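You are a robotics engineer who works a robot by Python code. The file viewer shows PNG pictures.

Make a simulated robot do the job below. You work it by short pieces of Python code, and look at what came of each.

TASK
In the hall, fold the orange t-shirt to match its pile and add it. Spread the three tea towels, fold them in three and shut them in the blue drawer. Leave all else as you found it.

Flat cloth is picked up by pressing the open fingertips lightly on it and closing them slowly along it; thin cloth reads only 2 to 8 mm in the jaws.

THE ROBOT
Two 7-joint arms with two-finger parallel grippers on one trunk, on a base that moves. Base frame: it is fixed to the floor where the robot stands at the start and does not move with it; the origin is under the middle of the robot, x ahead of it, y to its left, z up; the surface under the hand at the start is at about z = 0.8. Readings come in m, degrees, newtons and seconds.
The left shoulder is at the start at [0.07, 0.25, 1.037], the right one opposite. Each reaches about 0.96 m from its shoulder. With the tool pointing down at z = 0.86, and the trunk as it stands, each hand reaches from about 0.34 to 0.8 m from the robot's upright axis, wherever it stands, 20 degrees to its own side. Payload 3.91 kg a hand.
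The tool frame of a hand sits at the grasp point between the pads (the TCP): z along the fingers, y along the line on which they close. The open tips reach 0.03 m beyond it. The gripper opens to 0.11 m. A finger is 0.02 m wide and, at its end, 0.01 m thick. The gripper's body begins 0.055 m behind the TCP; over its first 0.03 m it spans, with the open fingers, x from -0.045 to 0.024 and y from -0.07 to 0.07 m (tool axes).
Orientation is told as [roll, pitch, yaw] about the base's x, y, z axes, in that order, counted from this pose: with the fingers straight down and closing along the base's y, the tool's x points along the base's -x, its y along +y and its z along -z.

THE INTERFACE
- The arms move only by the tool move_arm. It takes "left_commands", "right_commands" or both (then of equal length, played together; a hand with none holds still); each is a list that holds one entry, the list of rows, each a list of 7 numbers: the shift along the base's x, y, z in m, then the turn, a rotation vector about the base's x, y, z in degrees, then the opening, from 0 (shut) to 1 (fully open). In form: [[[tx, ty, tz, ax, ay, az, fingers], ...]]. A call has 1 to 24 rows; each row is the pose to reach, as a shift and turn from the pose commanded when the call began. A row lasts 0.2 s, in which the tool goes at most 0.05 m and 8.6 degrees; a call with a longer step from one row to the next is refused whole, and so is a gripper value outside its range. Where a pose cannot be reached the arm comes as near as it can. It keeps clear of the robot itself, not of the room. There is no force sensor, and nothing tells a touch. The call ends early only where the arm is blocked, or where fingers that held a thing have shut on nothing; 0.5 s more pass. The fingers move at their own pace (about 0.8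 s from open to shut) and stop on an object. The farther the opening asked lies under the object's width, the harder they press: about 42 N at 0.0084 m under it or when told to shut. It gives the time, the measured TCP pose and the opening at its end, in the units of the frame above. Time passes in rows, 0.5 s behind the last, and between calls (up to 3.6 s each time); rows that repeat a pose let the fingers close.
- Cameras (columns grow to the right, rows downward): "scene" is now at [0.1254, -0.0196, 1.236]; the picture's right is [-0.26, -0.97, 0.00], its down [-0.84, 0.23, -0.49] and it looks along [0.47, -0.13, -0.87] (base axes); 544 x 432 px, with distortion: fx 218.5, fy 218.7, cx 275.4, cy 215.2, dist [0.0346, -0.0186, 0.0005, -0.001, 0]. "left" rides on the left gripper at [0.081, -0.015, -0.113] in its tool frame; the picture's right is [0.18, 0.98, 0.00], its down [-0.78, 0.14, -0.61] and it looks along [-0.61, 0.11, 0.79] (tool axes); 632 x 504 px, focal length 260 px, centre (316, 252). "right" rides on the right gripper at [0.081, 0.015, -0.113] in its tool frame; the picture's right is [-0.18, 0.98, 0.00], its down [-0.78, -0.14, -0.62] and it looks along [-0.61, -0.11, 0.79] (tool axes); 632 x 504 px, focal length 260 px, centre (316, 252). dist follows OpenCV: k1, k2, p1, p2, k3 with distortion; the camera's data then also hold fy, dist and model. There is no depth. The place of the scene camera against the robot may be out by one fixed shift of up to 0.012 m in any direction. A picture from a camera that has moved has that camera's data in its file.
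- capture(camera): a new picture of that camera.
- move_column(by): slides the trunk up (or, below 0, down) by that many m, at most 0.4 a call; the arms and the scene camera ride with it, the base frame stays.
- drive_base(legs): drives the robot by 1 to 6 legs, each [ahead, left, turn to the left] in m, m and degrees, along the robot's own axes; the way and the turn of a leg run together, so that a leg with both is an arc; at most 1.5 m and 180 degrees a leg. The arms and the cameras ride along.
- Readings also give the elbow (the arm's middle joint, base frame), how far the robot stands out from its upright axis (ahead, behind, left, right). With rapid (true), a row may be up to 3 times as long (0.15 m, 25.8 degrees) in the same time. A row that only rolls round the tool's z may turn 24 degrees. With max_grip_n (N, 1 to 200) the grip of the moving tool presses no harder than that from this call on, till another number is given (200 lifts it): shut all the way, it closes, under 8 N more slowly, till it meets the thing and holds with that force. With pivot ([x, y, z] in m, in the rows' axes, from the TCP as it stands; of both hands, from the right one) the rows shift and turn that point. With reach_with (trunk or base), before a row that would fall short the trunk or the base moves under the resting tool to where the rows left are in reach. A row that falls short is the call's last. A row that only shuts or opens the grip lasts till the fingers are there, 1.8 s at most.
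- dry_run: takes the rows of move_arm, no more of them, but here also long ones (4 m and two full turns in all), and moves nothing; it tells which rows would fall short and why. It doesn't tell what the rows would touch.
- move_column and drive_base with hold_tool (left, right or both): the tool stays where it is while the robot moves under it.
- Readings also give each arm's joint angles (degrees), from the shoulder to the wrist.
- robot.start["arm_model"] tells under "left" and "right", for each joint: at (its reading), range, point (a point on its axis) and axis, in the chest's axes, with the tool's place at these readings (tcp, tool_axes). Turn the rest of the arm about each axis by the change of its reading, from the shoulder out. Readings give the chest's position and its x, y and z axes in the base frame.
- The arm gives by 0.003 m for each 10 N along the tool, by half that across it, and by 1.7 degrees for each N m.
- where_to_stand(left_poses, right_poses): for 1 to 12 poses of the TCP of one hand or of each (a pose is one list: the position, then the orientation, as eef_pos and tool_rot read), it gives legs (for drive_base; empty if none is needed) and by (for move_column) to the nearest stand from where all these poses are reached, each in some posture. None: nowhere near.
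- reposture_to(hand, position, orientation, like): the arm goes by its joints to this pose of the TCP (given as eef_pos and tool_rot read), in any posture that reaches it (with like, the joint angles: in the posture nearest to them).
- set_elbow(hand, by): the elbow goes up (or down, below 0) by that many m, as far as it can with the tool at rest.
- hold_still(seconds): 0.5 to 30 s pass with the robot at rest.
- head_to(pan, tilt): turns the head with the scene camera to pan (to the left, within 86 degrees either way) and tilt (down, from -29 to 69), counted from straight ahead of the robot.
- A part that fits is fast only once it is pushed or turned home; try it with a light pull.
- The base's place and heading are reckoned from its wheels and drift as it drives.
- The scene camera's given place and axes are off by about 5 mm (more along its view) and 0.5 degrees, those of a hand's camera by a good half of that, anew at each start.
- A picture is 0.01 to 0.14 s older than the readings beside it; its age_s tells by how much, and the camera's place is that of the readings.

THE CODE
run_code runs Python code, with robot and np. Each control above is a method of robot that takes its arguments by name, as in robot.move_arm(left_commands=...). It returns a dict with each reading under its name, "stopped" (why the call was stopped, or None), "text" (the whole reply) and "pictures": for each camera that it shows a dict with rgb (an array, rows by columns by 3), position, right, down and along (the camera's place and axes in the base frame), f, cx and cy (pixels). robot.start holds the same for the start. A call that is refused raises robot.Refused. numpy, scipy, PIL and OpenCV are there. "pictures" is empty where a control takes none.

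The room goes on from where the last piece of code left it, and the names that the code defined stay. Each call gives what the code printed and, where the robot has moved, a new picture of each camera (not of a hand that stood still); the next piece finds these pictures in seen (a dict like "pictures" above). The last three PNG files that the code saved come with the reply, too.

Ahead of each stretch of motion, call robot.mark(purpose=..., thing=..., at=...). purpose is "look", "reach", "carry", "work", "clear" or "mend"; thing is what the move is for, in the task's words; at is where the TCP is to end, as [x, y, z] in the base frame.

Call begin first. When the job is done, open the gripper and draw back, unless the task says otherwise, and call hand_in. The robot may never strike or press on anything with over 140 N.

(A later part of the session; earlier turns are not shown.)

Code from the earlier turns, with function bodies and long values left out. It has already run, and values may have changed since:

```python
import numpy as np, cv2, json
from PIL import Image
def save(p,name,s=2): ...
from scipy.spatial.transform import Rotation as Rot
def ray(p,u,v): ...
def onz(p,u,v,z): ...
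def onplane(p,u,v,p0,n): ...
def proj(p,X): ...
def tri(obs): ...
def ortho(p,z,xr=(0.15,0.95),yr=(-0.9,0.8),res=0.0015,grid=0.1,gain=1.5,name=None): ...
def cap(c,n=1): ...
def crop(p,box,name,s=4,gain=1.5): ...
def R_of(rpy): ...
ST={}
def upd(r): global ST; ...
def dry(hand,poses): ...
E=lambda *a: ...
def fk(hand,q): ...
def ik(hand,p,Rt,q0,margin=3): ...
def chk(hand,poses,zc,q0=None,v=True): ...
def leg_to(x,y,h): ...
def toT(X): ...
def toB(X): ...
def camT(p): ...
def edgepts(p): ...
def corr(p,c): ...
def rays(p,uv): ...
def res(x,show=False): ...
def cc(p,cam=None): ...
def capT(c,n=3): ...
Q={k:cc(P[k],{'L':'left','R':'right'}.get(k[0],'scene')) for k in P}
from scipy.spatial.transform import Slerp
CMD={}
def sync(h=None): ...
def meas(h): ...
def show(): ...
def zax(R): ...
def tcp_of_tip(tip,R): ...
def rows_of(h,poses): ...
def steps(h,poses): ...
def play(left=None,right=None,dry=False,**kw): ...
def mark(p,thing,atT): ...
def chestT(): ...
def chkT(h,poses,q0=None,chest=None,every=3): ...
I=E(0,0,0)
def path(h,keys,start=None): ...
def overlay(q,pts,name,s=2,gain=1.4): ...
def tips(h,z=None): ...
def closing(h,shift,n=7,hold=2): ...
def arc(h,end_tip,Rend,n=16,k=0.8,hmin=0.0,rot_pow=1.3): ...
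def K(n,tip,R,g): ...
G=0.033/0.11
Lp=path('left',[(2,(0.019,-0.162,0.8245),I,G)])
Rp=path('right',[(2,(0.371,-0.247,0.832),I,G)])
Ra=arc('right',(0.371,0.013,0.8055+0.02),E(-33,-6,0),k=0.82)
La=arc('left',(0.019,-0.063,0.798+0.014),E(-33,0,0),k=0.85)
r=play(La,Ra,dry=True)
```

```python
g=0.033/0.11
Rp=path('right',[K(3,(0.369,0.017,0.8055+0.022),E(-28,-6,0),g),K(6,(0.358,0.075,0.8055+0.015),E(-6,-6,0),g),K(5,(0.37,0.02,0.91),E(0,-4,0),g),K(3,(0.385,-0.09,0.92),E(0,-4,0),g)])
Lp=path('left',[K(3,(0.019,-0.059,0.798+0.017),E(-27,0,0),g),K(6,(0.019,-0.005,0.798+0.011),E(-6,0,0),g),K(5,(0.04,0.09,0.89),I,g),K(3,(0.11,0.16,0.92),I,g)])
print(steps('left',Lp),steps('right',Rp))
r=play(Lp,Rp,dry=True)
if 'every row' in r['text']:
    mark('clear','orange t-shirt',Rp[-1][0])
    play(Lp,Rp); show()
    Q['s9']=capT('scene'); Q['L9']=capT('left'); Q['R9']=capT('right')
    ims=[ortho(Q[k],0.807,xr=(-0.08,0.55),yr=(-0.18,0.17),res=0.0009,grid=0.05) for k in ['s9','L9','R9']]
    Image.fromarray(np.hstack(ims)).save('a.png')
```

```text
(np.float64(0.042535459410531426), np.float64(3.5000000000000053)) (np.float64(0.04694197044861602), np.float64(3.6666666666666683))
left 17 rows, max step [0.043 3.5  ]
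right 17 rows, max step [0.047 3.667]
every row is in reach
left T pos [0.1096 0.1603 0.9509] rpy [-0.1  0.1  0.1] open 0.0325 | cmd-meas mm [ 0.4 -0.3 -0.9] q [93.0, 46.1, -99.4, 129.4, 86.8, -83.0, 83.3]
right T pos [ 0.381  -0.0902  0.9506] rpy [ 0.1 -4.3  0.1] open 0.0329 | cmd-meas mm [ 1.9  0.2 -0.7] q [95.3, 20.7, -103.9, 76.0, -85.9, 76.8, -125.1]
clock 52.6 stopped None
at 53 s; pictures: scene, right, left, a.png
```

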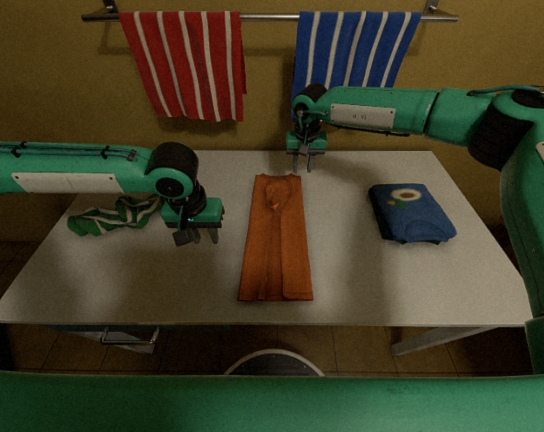

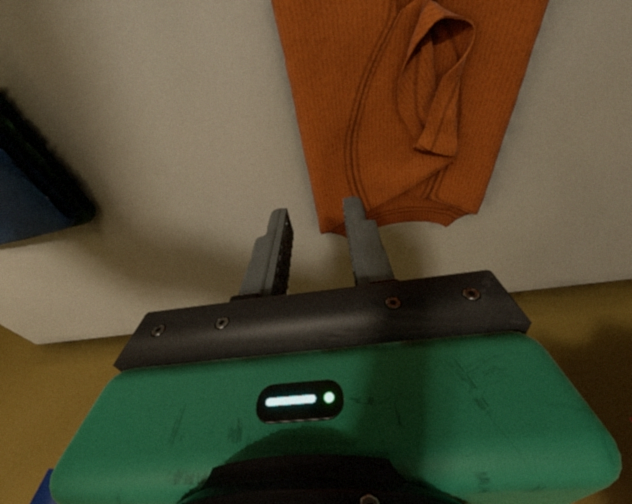

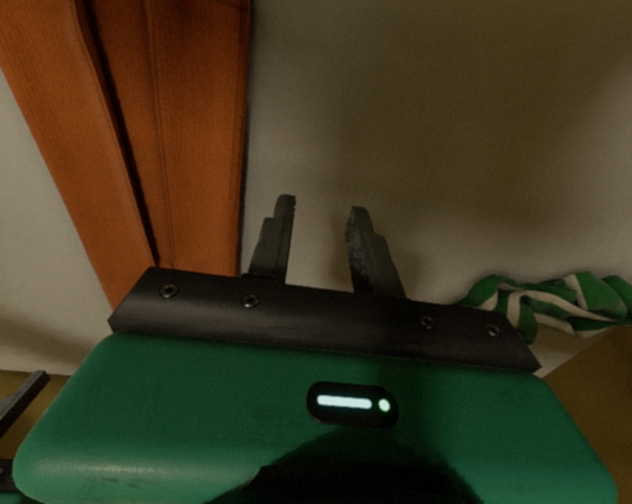

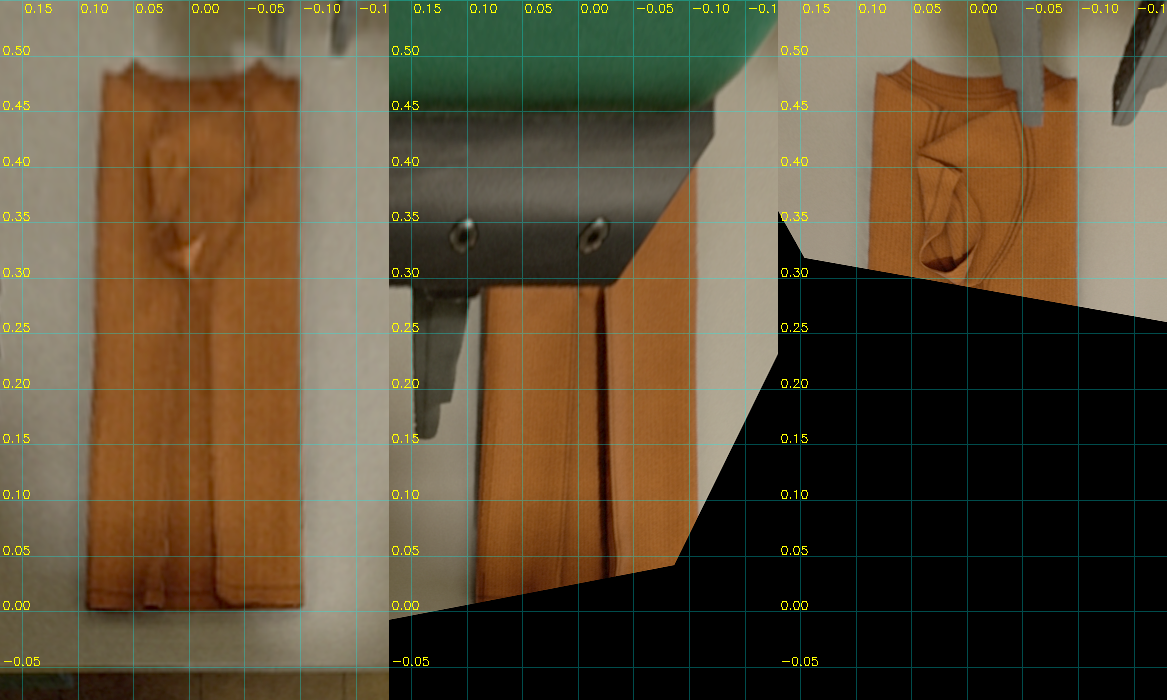

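```python
def O(pitch,lean,yaw): return E(0,pitch,0)*E(lean,0,0)*E(0,0,yaw)
ZT={'left':0.798,'right':0.8055}
G=0.038/0.11
RL=O(0,-8,-90); RR=O(0,12,-90)
Lp=path('left',[K(9,(0.36,0.10,0.885),O(0,-6,-68),G),K(4,(0.45,0.07,0.83),RL,G),K(3,(0.46,0.067,ZT['left']+0.012),RL,G)])
Rp=path('right',[K(9,(0.395,-0.10,0.875),O(0,9,-68),G),K(4,(0.45,-0.085,0.835),RR,G),K(3,(0.459,-0.083,ZT['right']+0.012),RR,G)])
print(steps('left',Lp),steps('right',Rp))
ql=chkT('left',Lp,every=15); qr=chkT('right',Rp,every=15)
def arc2(h,end_tip,Rend,n=22,hh=0.19,rot_pow=1.0,start=None):
    p,R,g=start or CMD[h]; t0=p+0.03*zax(R); t1=np.asarray(end_tip,float)
    sl=Slerp([0,1],Rot.concatenate([R,Rend])); out=[]
    for i in range(1,n+1):
        a=i/n; f=0.55*a+0.45*(3*a*a-2*a**3)
        tip=t0+(t1-t0)*f; tip[2]+=hh*np.sin(np.pi*f); Ri=sl(a**rot_pow)
        out.append((tcp_of_tip(tip,Ri),Ri,g))
    return out
for pit in(-15,-28):
  for dz,ds in((0,0),(0.08,0),(0,-0.07)):
    c,A=chestT(); c=c+[ds,0,dz]; print(pit,dz,ds)
    a=arc2('left',(0.045,0.075,0.82),O(pit,-8,-90),start=Lp[-1]); b=arc2('right',(0.045,-0.085,0.827),O(pit,12,-90),start=Rp[-1])
    chkT('left',a[8::3]+a[-1:],ql,(c,A),every=50); chkT('right',b[8::3]+b[-1:],qr,(c,A),every=50)
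r=play(Lp,Rp,dry=True)
```

```text
(np.float64(0.0345568124771812), np.float64(7.581386386220074)) (np.float64(0.02148004377389514), np.float64(7.659445711235004))
left 0 [0.12 0.16 0.95] err 0.0 0.0 [  93.   45. -100.  126.   86.  -82.   74.] elb [0.05 0.52 1.19]
left 15 [0.46 0.07 0.84] err 0.0 0.0 [ 80.   7. -94.  39.  95. -74. -59.] elb [0.14 0.28 1.1 ]
right 0 [ 0.38 -0.09  0.95] err 0.0 0.0 [  94.   20. -104.   74.  -84.   77. -120.] elb [ 0.14 -0.37  1.2 ]
right 15 [ 0.46 -0.09  0.85] err 0.0 0.0 [  83.   11. -102.   43.  -74.   69.  -60.] elb [ 0.15 -0.31  1.12]
-15 0 0
left 0 [0.3  0.07 1.02] err 0.0 0.0 [ 94.  30. -91.  96.  91. -81. -24.] elb [0.11 0.43 1.2 ]
left 5 [0.04 0.08 0.85] err 0.0 0.0 [  75.   35. -107.  138.   46.  -80.   18.] elb [0.08 0.46 1.08]
right 0 [ 0.29 -0.09  1.03] err 0.0 0.0 [ 101.   33. -100.   98.  -81.   72.  -27.] elb [ 0.09 -0.45  1.24]
right 5 [ 0.04 -0.09  0.86] err 0.0 0.0 [  82.   37. -113.  140. -135.   71.   21.] elb [ 0.08 -0.48  1.12]
-15 0.08 0
left 0 [0.3  0.07 1.02] err 0.0 0.0 [ 87.  30. -94.  96.  85. -76. -24.] elb [0.11 0.43 1.24]
left 5 [0.04 0.08 0.85] err 0.0 0.0 [  65.   35. -110.  131.   35.  -76.   16.] elb [0.06 0.46 1.11]
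right 0 [ 0.29 -0.09  1.03] err 0.0 0.0 [  94.   33. -102.   98.  -88.   66.  -26.] elb [ 0.1  -0.45  1.28]
right 5 [ 0.04 -0.09  0.86] err 0.0 0.0 [  71.   37. -116.  133. -146.   68.   19.] elb [ 0.06 -0.48  1.14]
-15 0 -0.07
left 0 [0.3  0.07 1.02] err 0.0 0.0 [ 94.  25. -91.  81.  93. -81. -34.] elb [0.05 0.4  1.2 ]
left 5 [0.04 0.08 0.85] err 0.0 0.0 [  78.   36. -104.  129.   52.  -74.    9.] elb [0.01 0.47 1.1 ]
right 0 [ 0.29 -0.09  1.03] err 0.0 0.0 [ 100.   27. -100.   83.  -78.   73.  -37.] elb [ 0.04 -0.42  1.24]
right 5 [ 0.04 -0.09  0.86] err 0.0 0.0 [  85.   38. -112.  131. -127.   64.   11.] elb [ 0.01 -0.48  1.14]
-28 0 0
left 0 [0.29 0.07 1.02] err 0.0 0.0 [ 93.  31. -90. 100.  85. -80. -21.] elb [0.1  0.44 1.2 ]
left 4 [0.04 0.08 0.86] err 4.4 0.9 [  67.   34. -101.  141.   32.  -91.   16.] elb [0.06 0.46 1.04]
left 5 [0.03 0.08 0.85] err 5.5 1.0 [ 55.  35. -95. 141.  24. -96.  10.] elb [0.03 0.46 0.98]
right 0 [ 0.29 -0.09  1.03] err 0.0 0.0 [101.  34. -99. 102. -88.  70. -23.] elb [ 0.09 -0.46  1.24]
right 4 [ 0.04 -0.09  0.87] err 13.1 2.7 [  62.   38.  -95.  141. -147.   88.   10.] elb [ 0.04 -0.48  1.02]
right 5 [ 0.03 -0.09  0.85] err 15.0 2.7 [  45.   38.  -83.  141. -156.   94.   -0.] elb [-0.01 -0.48  0.95]
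-28 0.08 0
left 0 [0.29 0.07 1.02] err 0.0 0.0 [ 86.  31. -93. 100.  78. -75. -20.] elb [0.1  0.44 1.23]
left 5 [0.03 0.08 0.85] err 0.0 0.0 [  61.   34. -113.  134.   15.  -84.   21.] elb [0.05 0.45 1.08]
right 0 [ 0.29 -0.09  1.03] err 0.0 0.0 [  93.   34. -101.  102.  -96.   65.  -22.] elb [ 0.1  -0.46  1.27]
right 5 [ 0.03 -0.09  0.85] err 2.5 2.5 [  85.   22. -137.  135. -161.   71.   45.] elb [ 0.13 -0.39  1.21]
-28 0 -0.07
left 0 [0.29 0.07 1.02] err 0.0 0.0 [ 94.  26. -91.  86.  88. -78. -31.] elb [0.05 0.41 1.2 ]
left 5 [0.03 0.08 0.85] err 0.0 0.0 [  74.   35. -107.  134.   33.  -80.   16.] elb [0.   0.46 1.08]
right 0 [ 0.29 -0.09  1.03] err 0.0 0.0 [ 100.   29. -100.   87.  -84.   69.  -33.] elb [ 0.04 -0.43  1.24]
right 5 [ 0.03 -0.09  0.85] err 0.0 0.0 [  80.   38. -113.  136. -148.   72.   19.] elb [ 0.01 -0.48  1.12]
left 16 rows, max step [0.035 7.581]
right 16 rows, max step [0.021 7.659]
every row is in reach
at 53 s; pictures: scene
```

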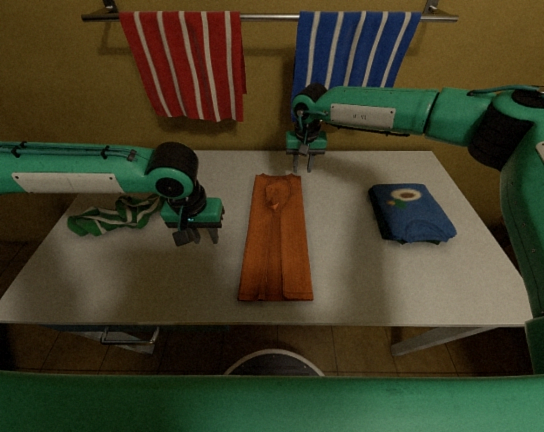

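```python
mark('reach','orange t-shirt: both shoulders',Lp[-1][0])
play(Lp,Rp); show()
def tipsR(h,z=None):
    p,R=meas(h); g=ST[h+'_opening']; out=[]
    for sy in(-1,1):
        X=p+R.apply([0,sy*g/2,-0.03]); out.append(X)
        if z is not None: out.append([X[0],X[1],z])
    return out
Q['L']=capT('left'); Q['R']=capT('right')
a=overlay(Q['L'],tipsR('left',0.803),None,2)[150:600,350:950]; b=overlay(Q['R'],tipsR('right',0.807),None,2)[150:600,350:950]
Image.fromarray(np.hstack([a,b])).save('a.png')
```

```text
left T pos [0.458  0.0714 0.8405] rpy [ -0.   -8.  -90.2] open 0.0374 | cmd-meas mm [ 2.  -0.2 -0.8] q [80.2, 8.7, -94.8, 42.9, 94.6, -73.9, -57.0]
right T pos [ 0.4576 -0.0888  0.8473] rpy [ -0.3  12.  -90.2] open 0.0359 | cmd-meas mm [ 1.4 -0.4 -0.5] q [83.1, 11.8, -101.3, 45.8, -75.5, 69.6, -58.7]
clock 57.1 stopped None
at 57 s; pictures: scene, right, left, a.png
```

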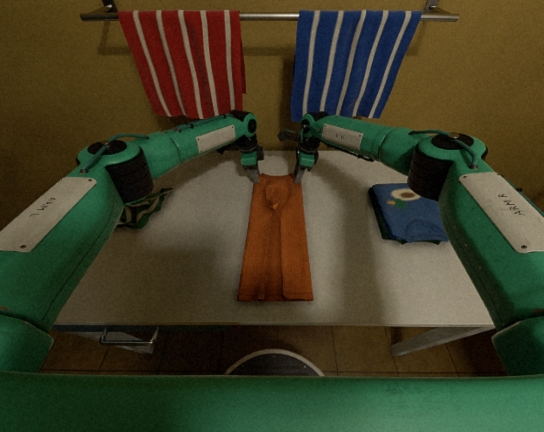

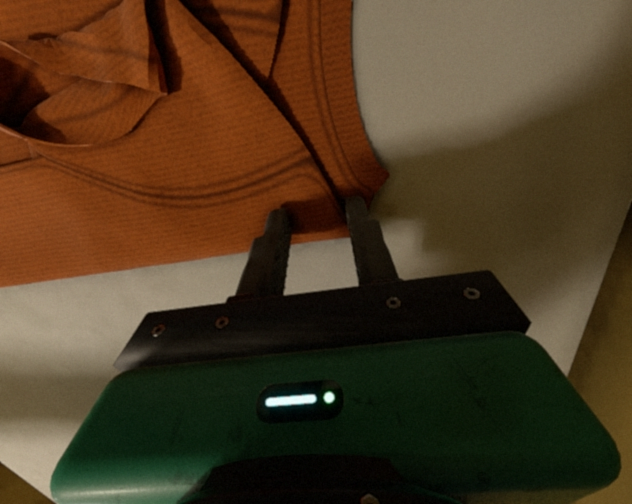

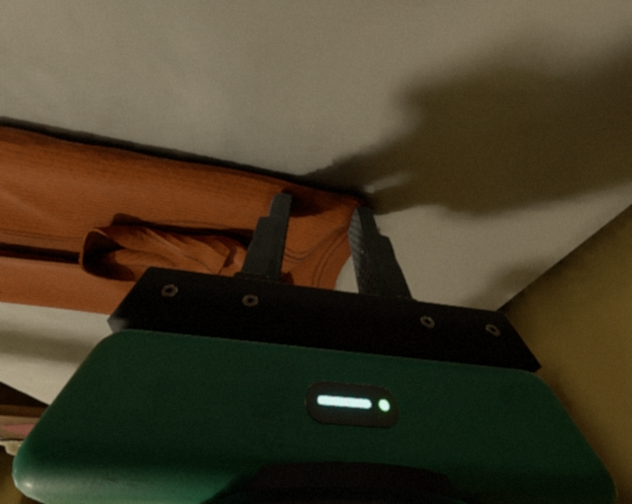

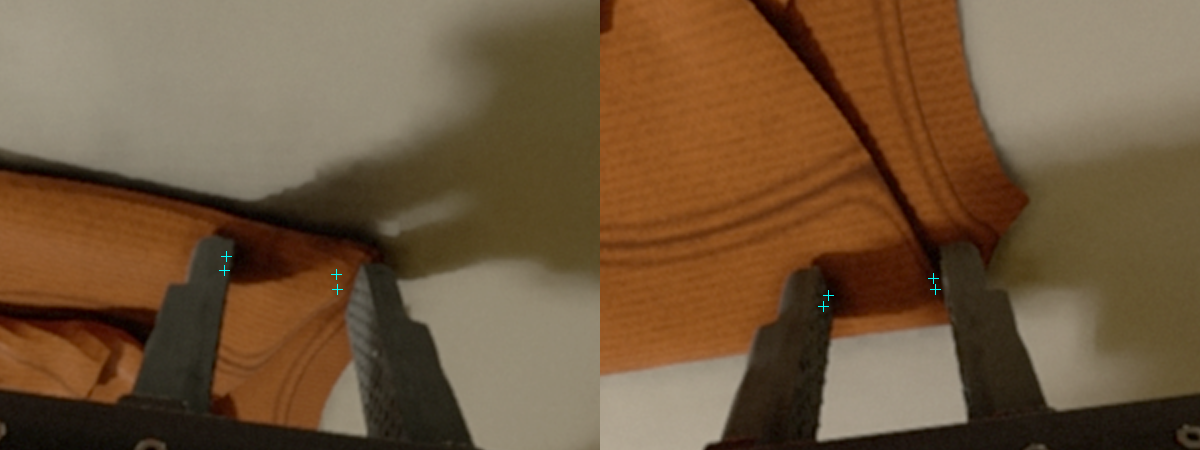

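```python
Lp=path('left',[K(3,(0.460,0.066,ZT['left']-0.001),RL,G)]); Rp=path('right',[K(3,(0.461,-0.082,ZT['right']-0.001),RR,G)])
play(Lp,Rp); show()
def give(h): return float((meas(h)[0]-CMD[h][0])[2]*1000)
if min(give('left'),give('right'))>2.2:
    play(closing('left',(-0.016,0,0),hold=1),closing('right',(-0.016,0,0),hold=1)); show()
```

```text
left T pos [0.4586 0.0711 0.8309] rpy [  0.1  -8.1 -90.2] open 0.0374 | cmd-meas mm [ 1.4 -0.9 -4.2] q [79.2, 7.9, -94.5, 41.2, 94.2, -73.4, -58.0]
right T pos [ 0.4586 -0.0885  0.8375] rpy [ -0.3  12.  -90.2] open 0.0359 | cmd-meas mm [ 2.4  0.3 -3.7] q [82.0, 10.8, -101.2, 43.7, -75.5, 69.3, -59.8]
clock 58.1 stopped None
left T pos [0.443  0.0708 0.8304] rpy [  0.2  -8.1 -89.9] open 0.0028 | cmd-meas mm [ 1.  -0.6 -3.7] q [79.3, 11.0, -94.8, 48.3, 93.0, -72.6, -53.6]
right T pos [ 0.4442 -0.0879  0.8382] rpy [  0.1  12.2 -90. ] open 0.0067 | cmd-meas mm [ 0.8 -0.3 -4.4] q [82.7, 13.7, -101.8, 50.4, -76.6, 67.6, -56.1]
clock 59.7 stopped None
at 60 s; pictures: scene, right, left
```

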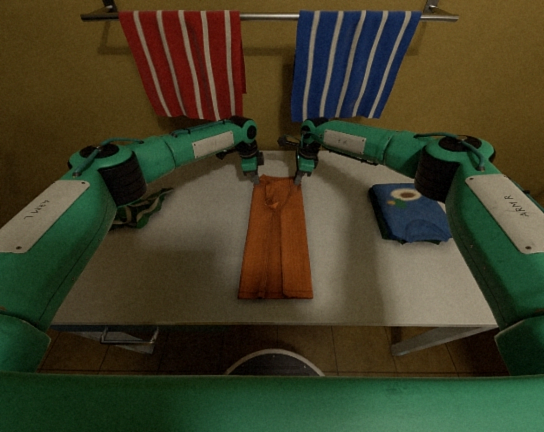

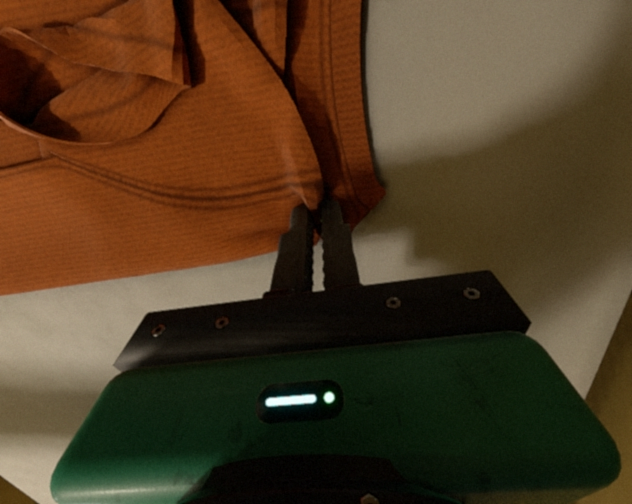

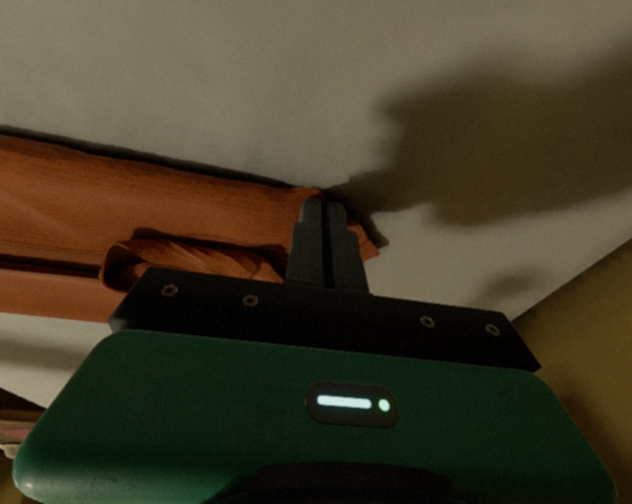

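```python
def tip_of(c): return c[0]+0.03*zax(c[1])
def drive(legs,**kw):
    old={h:meas(h) for h in CMD}
    r=upd(robot.drive_base(legs=legs,**kw))
    for h in CMD:
        p,R=meas(h); dR=R*old[h][1].inv()
        CMD[h]=[p+(CMD[h][0]-old[h][0]),dR*CMD[h][1],CMD[h][2]]
    if r['stopped']: print('STOPPED',r['stopped'])
    return r
def column(by,**kw):
    old={h:meas(h) for h in CMD}
    r=upd(robot.move_column(by=by,**kw))
    for h in CMD: CMD[h][0]=CMD[h][0]+meas(h)[0]-old[h][0]
    if r['stopped']: print('STOPPED',r['stopped'])
    return r
Lp=path('left',[K(5,(0.375,0.067,0.90),O(-5,-8,-90),0),K(5,(0.285,0.069,0.975),O(-12,-8,-90),0)])
Rp=path('right',[K(5,(0.375,-0.083,0.9075),O(-5,12,-90),0),K(5,(0.285,-0.084,0.9825),O(-12,12,-90),0)])
mark('work','orange t-shirt: fold the shoulders down to the hem',(0.03,0.07,0.845))
play(Lp,Rp); show()
```

```text
left T pos [0.2774 0.0742 1.0057] rpy [ 12.1  -8.  -91.6] open 0.0028 | cmd-meas mm [ 1.5 -1.  -1.6] q [95.2, 32.6, -94.2, 104.6, 84.7, -76.0, -17.8]
right T pos [ 0.2771 -0.0907  1.0117] rpy [ 12.1  11.7 -87.7] open 0.003 | cmd-meas mm [ 1.8  0.5 -0.5] q [103.9, 34.7, -104.6, 105.8, -88.3, 65.2, -19.9]
clock 62.7 stopped None
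at 63 s; pictures: scene, right, left
```

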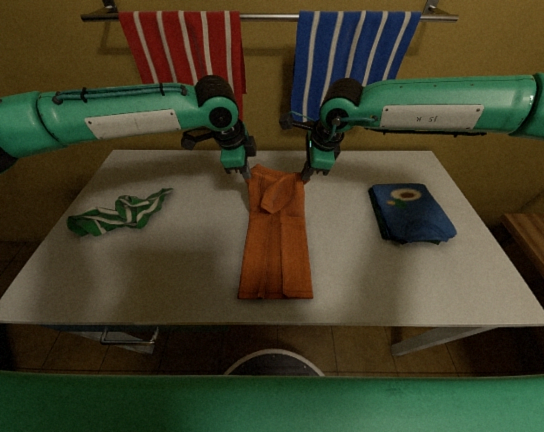

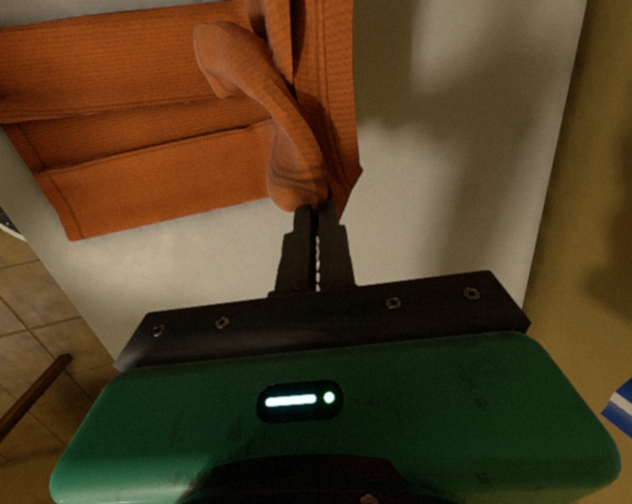

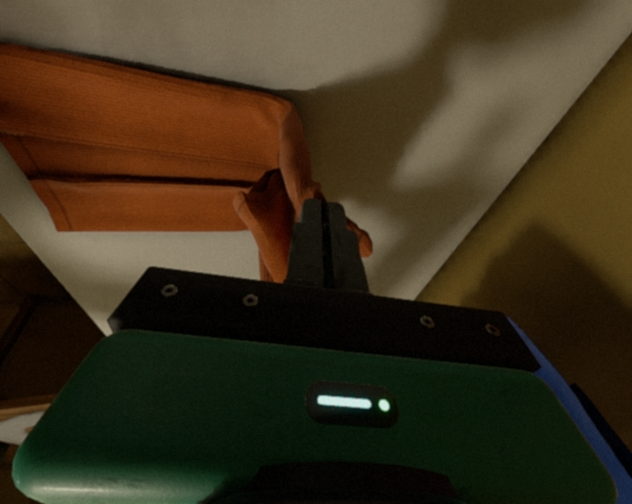

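```python
drive([[-0.08,0,0]]); show()
Lp=path('left',[K(5,(0.115,0.073,0.915),O(-22,-8,-90),0),K(5,(0.058,0.076,0.835),O(-31,-8,-90),0)])
Rp=path('right',[K(5,(0.115,-0.085,0.9225),O(-22,12,-90),0),K(5,(0.058,-0.086,0.8425),O(-31,12,-90),0)])
r=play(Lp,Rp,dry=True)
if 'every row' in r['text']:
    play(Lp,Rp); show()
    Q['s']=capT('scene'); Q['L']=capT('left'); Q['R']=capT('right')
    ims=[ortho(Q[k],0.81,xr=(-0.08,0.32),yr=(-0.18,0.17),res=0.0009,grid=0.05) for k in ['s','L','R']]
    Image.fromarray(np.hstack(ims)).save('a.png')
```

```text
left T pos [0.1969 0.0736 1.0043] rpy [ 12.   -8.  -91.6] open 0.0028 | cmd-meas mm [ 1.5 -1.  -1.6] q [95.1, 32.5, -94.2, 104.4, 84.7, -75.9, -17.9]
right T pos [ 0.1967 -0.0909  1.0114] rpy [ 12.1  11.7 -87.7] open 0.003 | cmd-meas mm [ 1.8  0.5 -0.5] q [103.9, 34.7, -104.6, 105.8, -88.2, 65.2, -19.9]
clock 65.0 stopped None
left 10 rows, max step [0.027 2.02 ]
right 10 rows, max step [0.027 2.   ]
every row is in reach
left T pos [0.0414 0.0814 0.8627] rpy [ 31.3  -7.1 -93.9] open 0.0026 | cmd-meas mm [ 1.3 -1.2 -2.2] q [79.8, 35.4, -109.8, 133.9, 32.8, -78.1, 17.5]
right T pos [ 0.0396 -0.0926  0.8681] rpy [ 31.5  10.4 -84.1] open 0.0029 | cmd-meas mm [ 3.2  0.4 -0.4] q [87.5, 36.3, -117.7, 135.4, -148.3, 70.0, 22.6]
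clock 68.3 stopped None
at 69 s; pictures: scene, right, left, a.png
```

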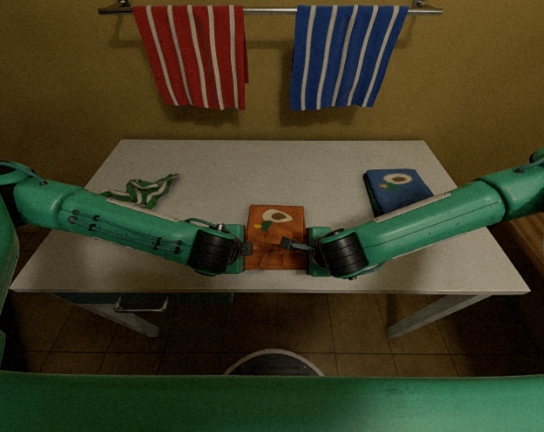

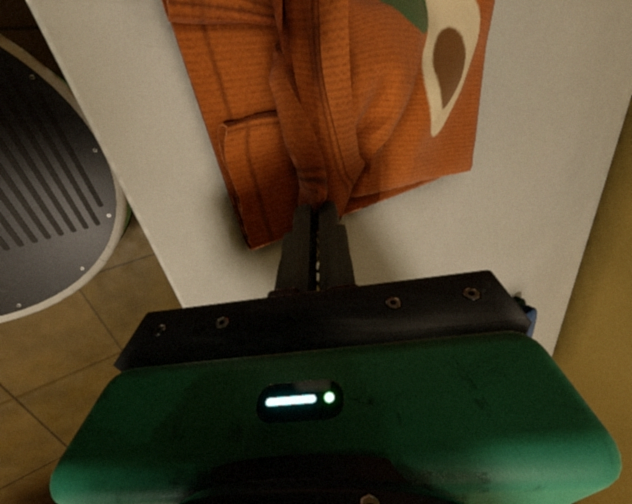

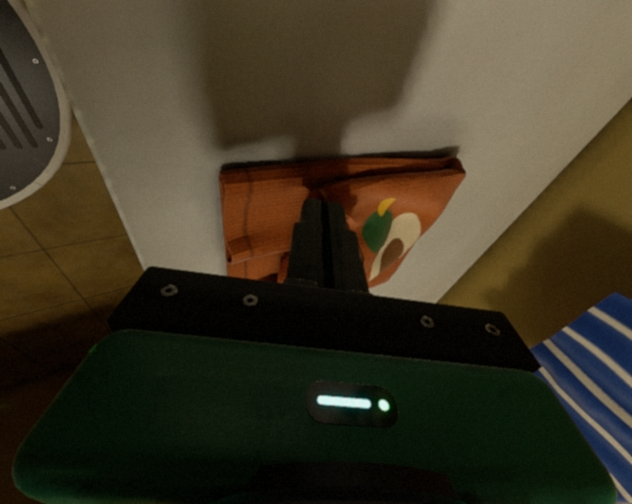

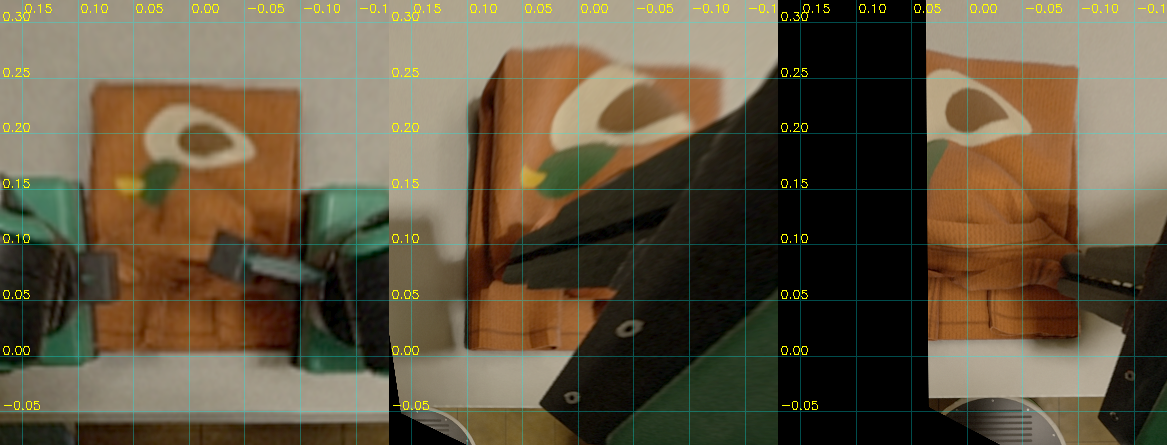

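```python
crop(Q['s'],(230,190,330,280),'a.png',9)
crop(Q['L'],(200,120,490,300),'b.png',4)
crop(Q['R'],(180,0,510,270),'c.png',3.5)
```

```text
at 69 s; pictures: a.png, b.png, c.png
```

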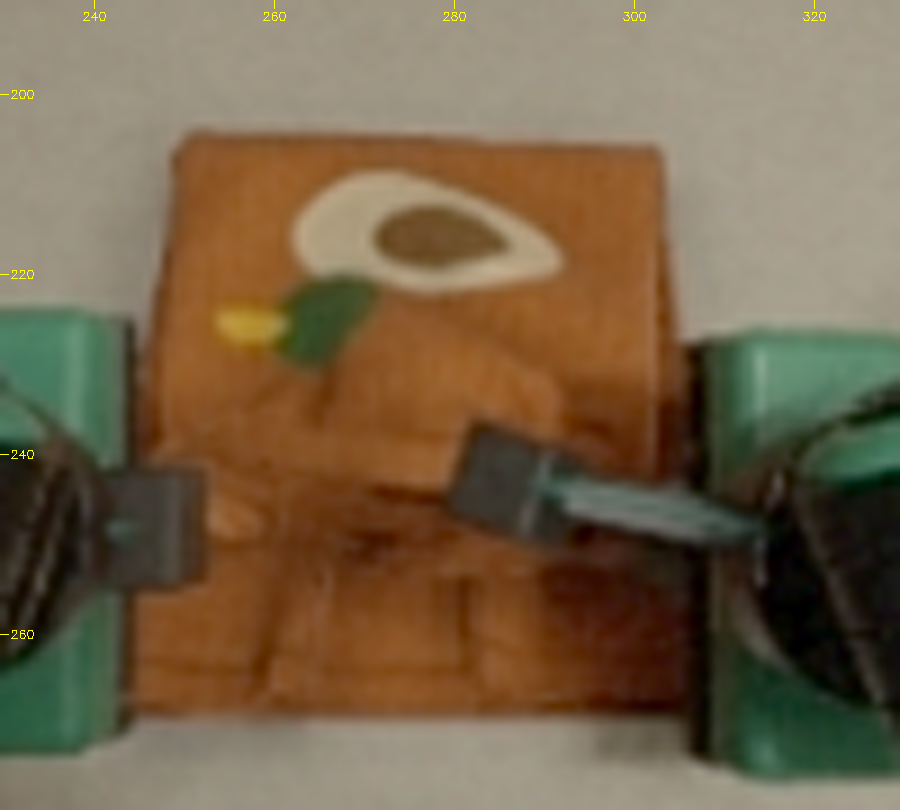

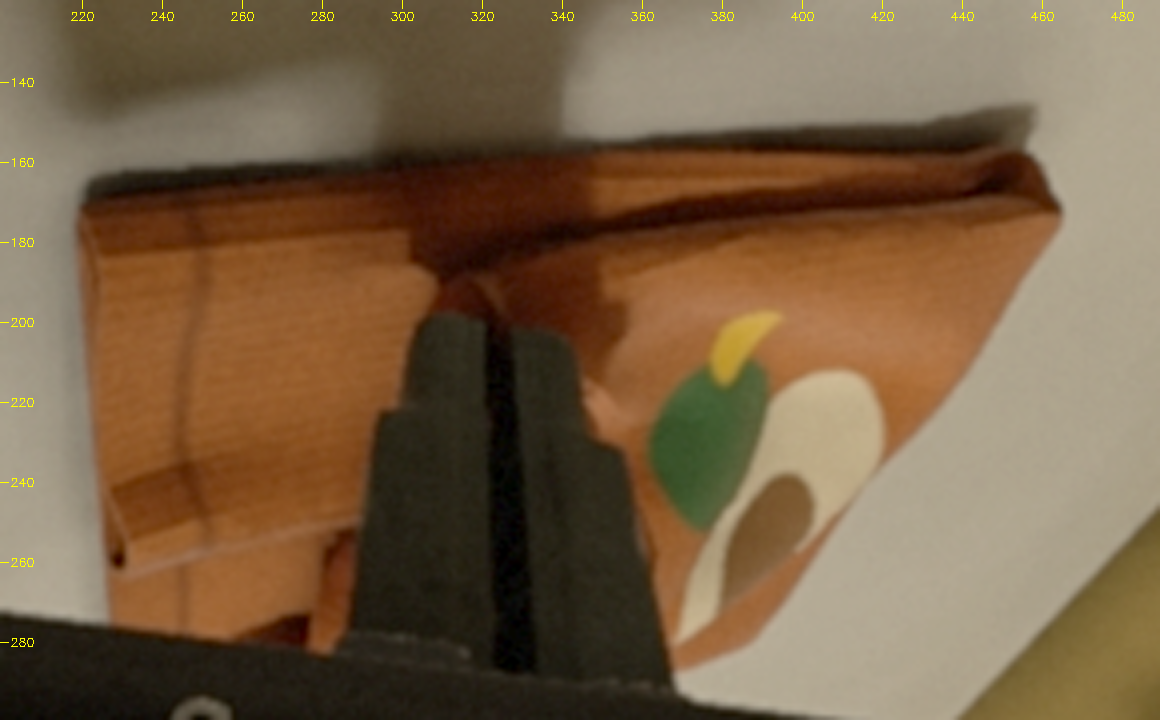

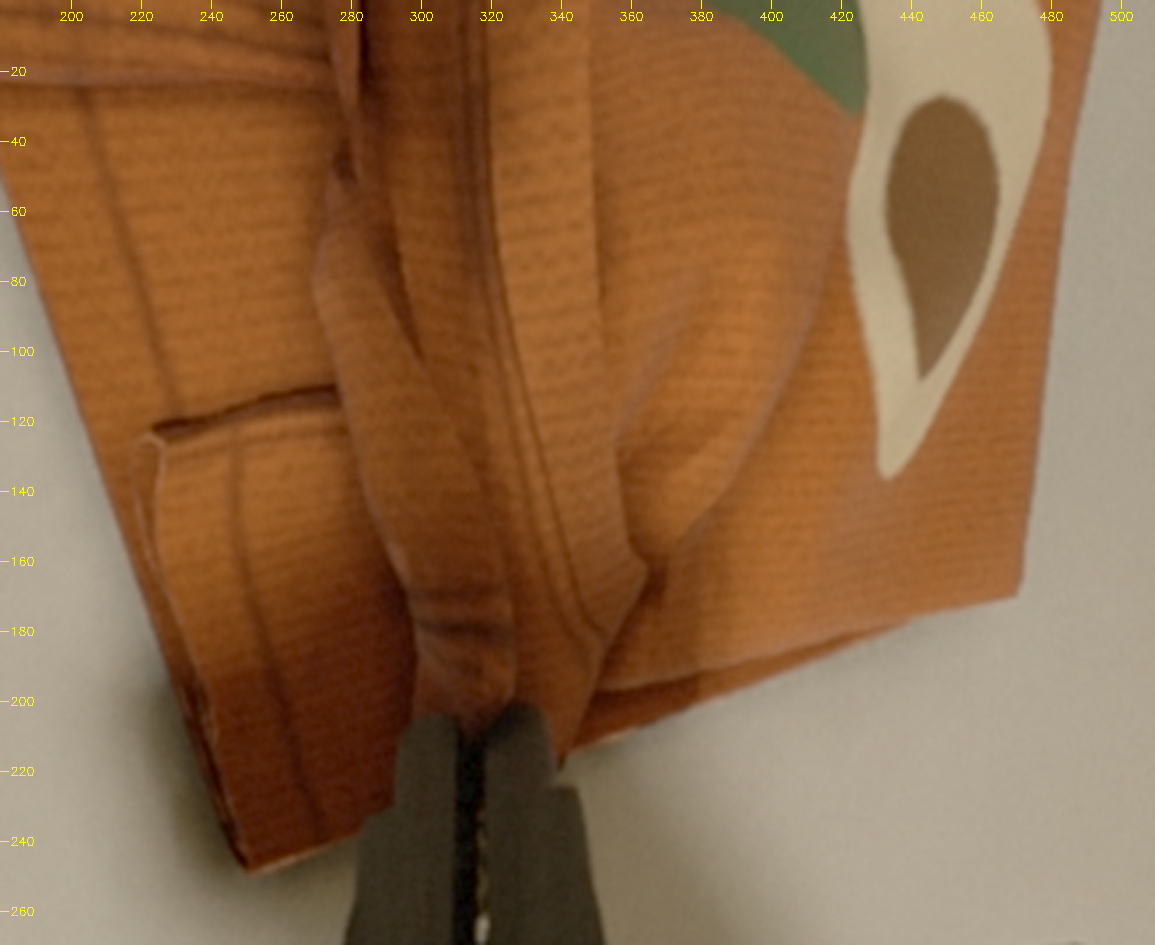

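```python
print('farL',tri([(Q['s'],250,204.7),(Q['L'],464.5,172)]))
print('farR',tri([(Q['s'],302.8,206),(Q['R'],471,169.5)]))
print('avo tip',tri([(Q['s'],292,219),(Q['R'],433,136.5),(Q['L'],369,280)]))
print('yellow',tri([(Q['s'],253.6,225),(Q['L'],395,198)]))
print('hemL',onz(Q['L'],220,172,0.802),'hemR',onz(Q['R'],250,248,0.809),'scene',onz(Q['s'],275,269,0.803))
```

```text
farL (array([0.2279, 0.0824, 0.8283]), [0.0006705431094585455, 0.0006705431094585087])
farR (array([ 0.2154, -0.0921,  0.8382]), [0.002803516420536199, 0.0028035164205362294])
avo tip (array([ 0.167 , -0.0558,  0.8336]), [0.003345232817298229, 0.004509155778983433, 0.0017023166489763173])
yellow (array([0.1464, 0.0649, 0.8253]), [0.0012743528054402153, 0.0012743528054402437])
hemL [0.0079 0.0926 0.802 ] hemR [ 0.0181 -0.1001  0.809 ] scene [ 0.0077 -0.0046  0.803 ]
at 69 s; pictures: none, as the robot has not moved
```

```python
g=0.035/0.11
Lp=path('left',[K(2,(0.058,0.076,0.824),O(-32,-8,-90),0),K(3,(0.054,0.076,0.825),O(-28,-8,-90),g),K(5,(0.005,0.076,0.822),O(-8,-8,-90),g),K(4,(0.0,0.085,0.875),O(0,-8,-90),g),K(4,(0.09,0.09,0.91),O(0,-8,-90),g)])
Rp=path('right',[K(2,(0.058,-0.086,0.8315),O(-32,12,-90),0),K(3,(0.054,-0.086,0.8325),O(-28,12,-90),g),K(5,(0.005,-0.086,0.8295),O(-8,12,-90),g),K(4,(0.0,-0.095,0.8825),O(0,12,-90),g),K(4,(0.09,-0.10,0.9175),O(0,12,-90),g)])
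r=play(Lp,Rp,dry=True)
if 'every row' in r['text']:
    mark('clear','orange t-shirt',Lp[-1][0])
    play(Lp,Rp); show()
    Q['s']=capT('scene'); Q['L']=capT('left'); Q['R']=capT('right')
    ims=[ortho(Q[k],0.82,xr=(-0.08,0.32),yr=(-0.18,0.17),res=0.0009,grid=0.05) for k in ['s','L','R']]
    Image.fromarray(np.hstack(ims)).save('a.png')
```

```text
left 18 rows, max step [0.032 4.   ]
right 18 rows, max step [0.032 4.   ]
every row is in reach
left T pos [0.0883 0.0955 0.9422] rpy [  0.1  -8.4 -89.7] open 0.035 | cmd-meas mm [ 1.7 -1.3 -2.5] q [90.4, 38.5, -97.6, 117.7, 88.1, -75.0, -10.6]
right T pos [ 0.0872 -0.107   0.948 ] rpy [ -0.1  12.  -90.3] open 0.0347 | cmd-meas mm [ 2.8  0.8 -1.2] q [100.4, 39.5, -108.9, 118.8, -86.2, 63.7, -12.8]
clock 72.7 stopped None
at 73 s; pictures: scene, right, left, a.png
```

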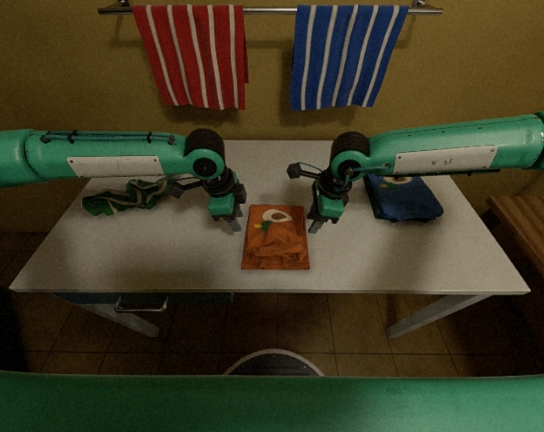

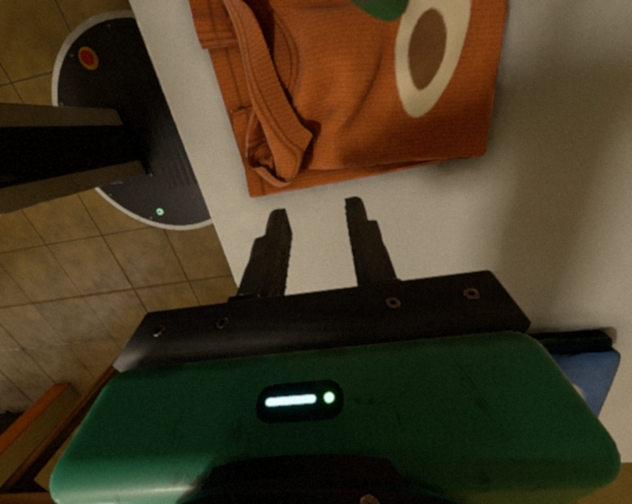

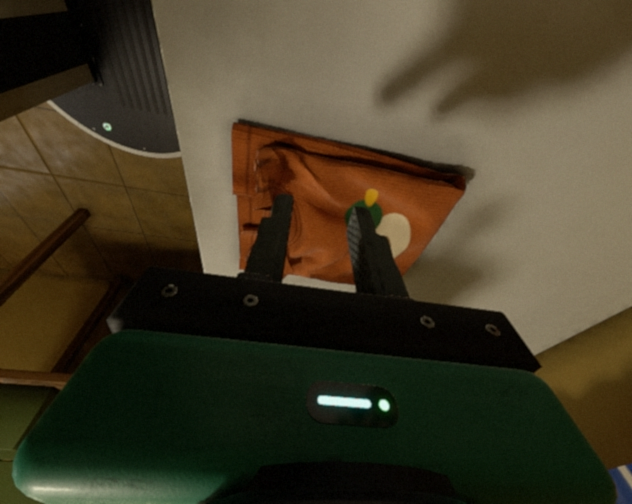

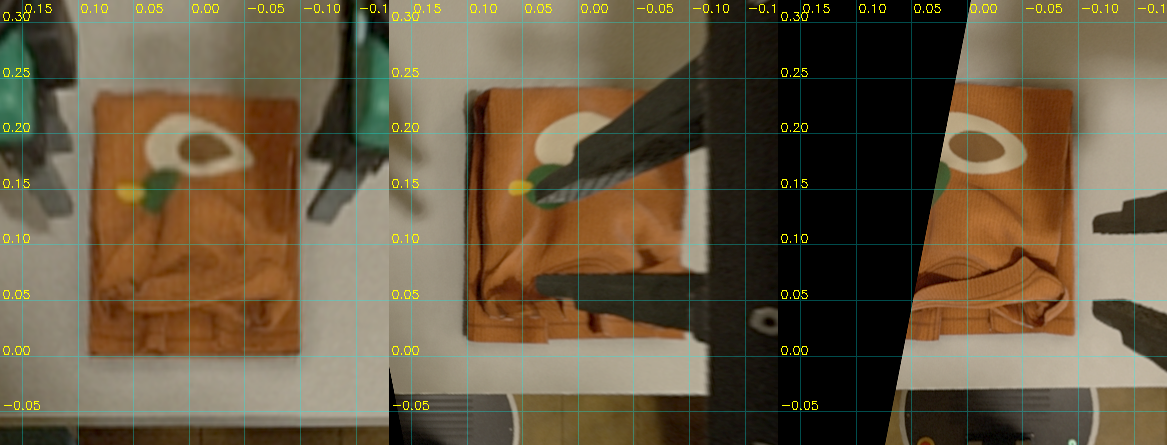

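```python
G=0.042/0.11
RL=O(0,-8,-90); RR=O(0,12,-90)
Lp=path('left',[K(5,(0.20,0.068,0.865),RL,G),K(4,(0.216,0.064,ZT['left']+0.003),RL,G)])
Rp=path('right',[K(5,(0.20,-0.08,0.8725),RR,G),K(4,(0.214,-0.075,ZT['right']+0.003),RR,G)])
mark('reach','orange t-shirt: folded edge',Lp[-1][0])
play(Lp,Rp); show()
print('other table corner',onz(Q['s'],487,197,0.72),onz(Q['r86'],430,231,0.72),onz(Q['s2'],425,211,0.72))
```

```text
left T pos [0.2141 0.0696 0.8342] rpy [ -0.1  -8.2 -90. ] open 0.0421 | cmd-meas mm [ 1.9 -1.4 -3.5] q [81.4, 26.4, -100.4, 88.2, 86.4, -68.3, -27.8]
right T pos [ 0.2112 -0.0818  0.8425] rpy [ -0.1  12.1 -90.3] open 0.0421 | cmd-meas mm [ 2.8  0.6 -4.7] q [88.4, 27.7, -109.6, 90.3, -85.5, 58.9, -29.2]
clock 75.0 stopped None
other table corner [ 0.3699 -0.8696  0.72  ] [-1.122  -0.9277  0.72  ] [ 0.3514 -0.8574  0.72  ]
at 75 s; pictures: scene, right, left
```

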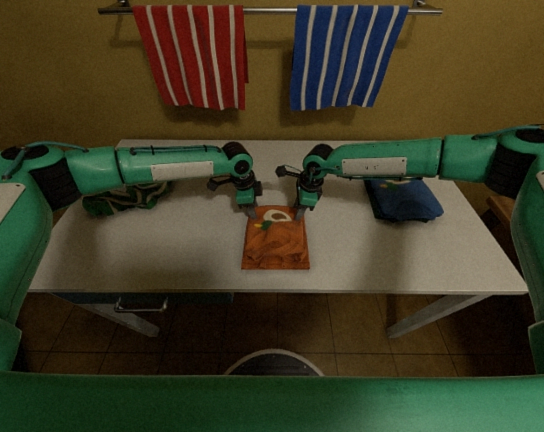

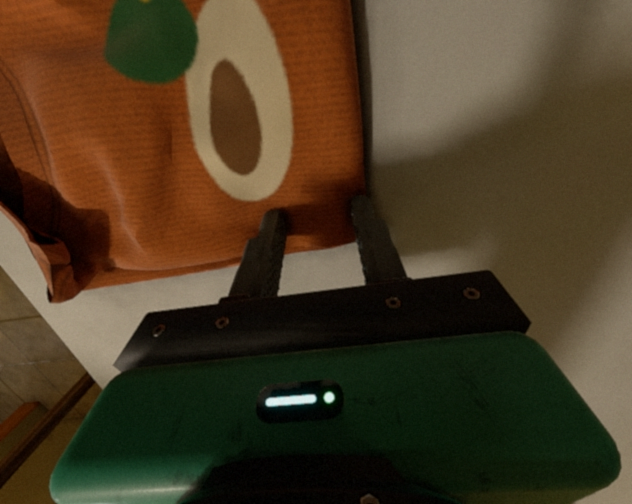

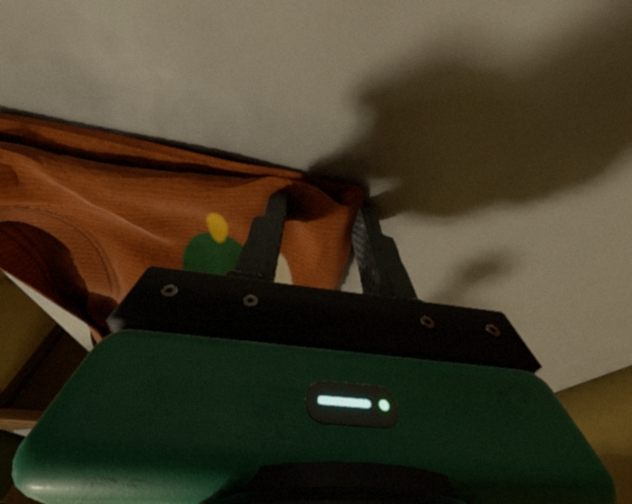

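```python
play(closing('left',(-0.010,0,-0.002),n=8,hold=1),closing('right',(-0.010,0,-0.001),n=8,hold=1)); show()
if min(ST['left_opening'],ST['right_opening'])>0.002:
    tl=tip_of(CMD['left']); tr=tip_of(CMD['right'])
    Lp=path('left',[K(5,(0.16,tl[1],0.89),RL,0),K(8,(0.10,tl[1],1.10),RL,0)])
    Rp=path('right',[K(5,(0.16,tr[1],0.8975),RR,0),K(8,(0.10,tr[1],1.1075),RR,0)])
    mark('carry','orange t-shirt to its pile',(0.375,-0.375,0.89))
    play(Lp,Rp); show()
```

```text
left T pos [0.2054 0.069  0.8337] rpy [  0.2  -8.5 -90.1] open 0.0086 | cmd-meas mm [ 0.6 -0.8 -5. ] q [81.3, 27.1, -100.4, 90.3, 85.4, -67.9, -26.4]
right T pos [ 0.2033 -0.0815  0.8423] rpy [  0.4  12.3 -90. ] open 0.008 | cmd-meas mm [ 0.7  0.2 -5.5] q [88.5, 28.5, -109.9, 92.4, -86.8, 58.2, -27.7]
clock 77.9 stopped None
left T pos [0.099  0.0698 1.132 ] rpy [  0.   -8.2 -89.9] open 0.0084 | cmd-meas mm [ 1.  -1.6 -2.3] q [105.5, 33.6, -85.8, 110.6, 108.1, -89.2, -11.4]
right T pos [ 0.0979 -0.0817  1.1381] rpy [  0.1  12.1 -89.9] open 0.0074 | cmd-meas mm [ 2.1  0.5 -1.3] q [114.9, 36.2, -96.4, 111.7, -65.3, 78.8, -15.8]
clock 81.2 stopped None
at 81 s; pictures: scene, right, left
```

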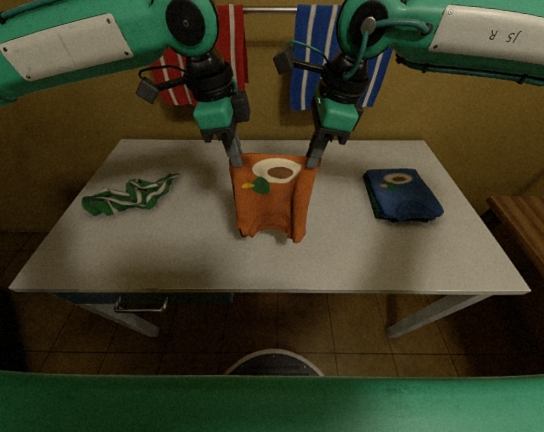

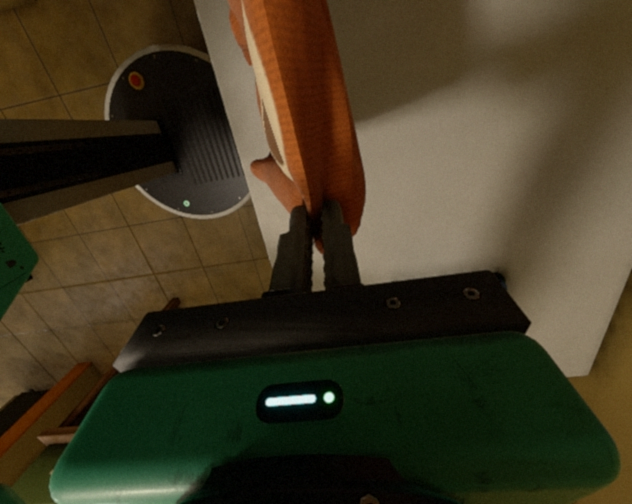

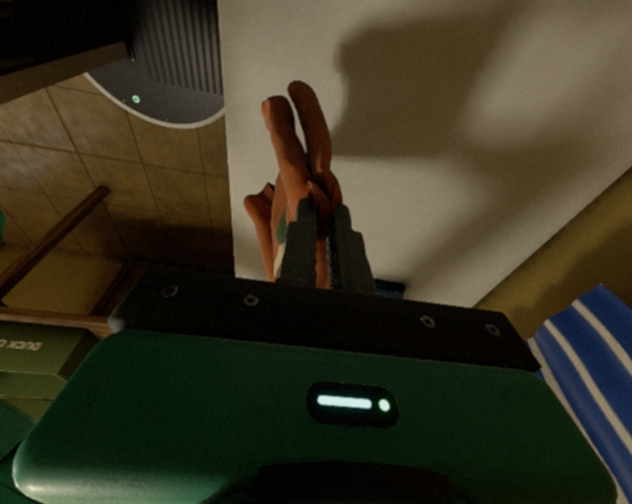

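```python
crop(Q['s'] if False else cap('scene',3),(215,140,335,260),'b.png',7)
drive([[0.0,-0.436,0]]); show(); print(ST['robot x, y, heading'])
Q['s']=capT('scene'); Q['L']=capT('left'); Q['R']=capT('right')
crop(Q['s'],(195,130,355,270),'a.png',6)
```

```text
left T pos [ 0.101  -0.366   1.1316] rpy [  0.   -8.3 -89.9] open 0.0084 | cmd-meas mm [ 1.  -1.6 -2.3] q [105.5, 33.6, -85.8, 110.6, 108.1, -89.1, -11.4]
right T pos [ 0.0996 -0.5175  1.1383] rpy [  0.1  12.  -89.9] open 0.0074 | cmd-meas mm [ 2.1  0.5 -1.3] q [114.9, 36.2, -96.4, 111.8, -65.4, 78.8, -15.7]
clock 85.3 stopped None
[-0.0707, -0.6408, 9.4]
at 87 s; pictures: scene, right, left, b.png, a.png
```

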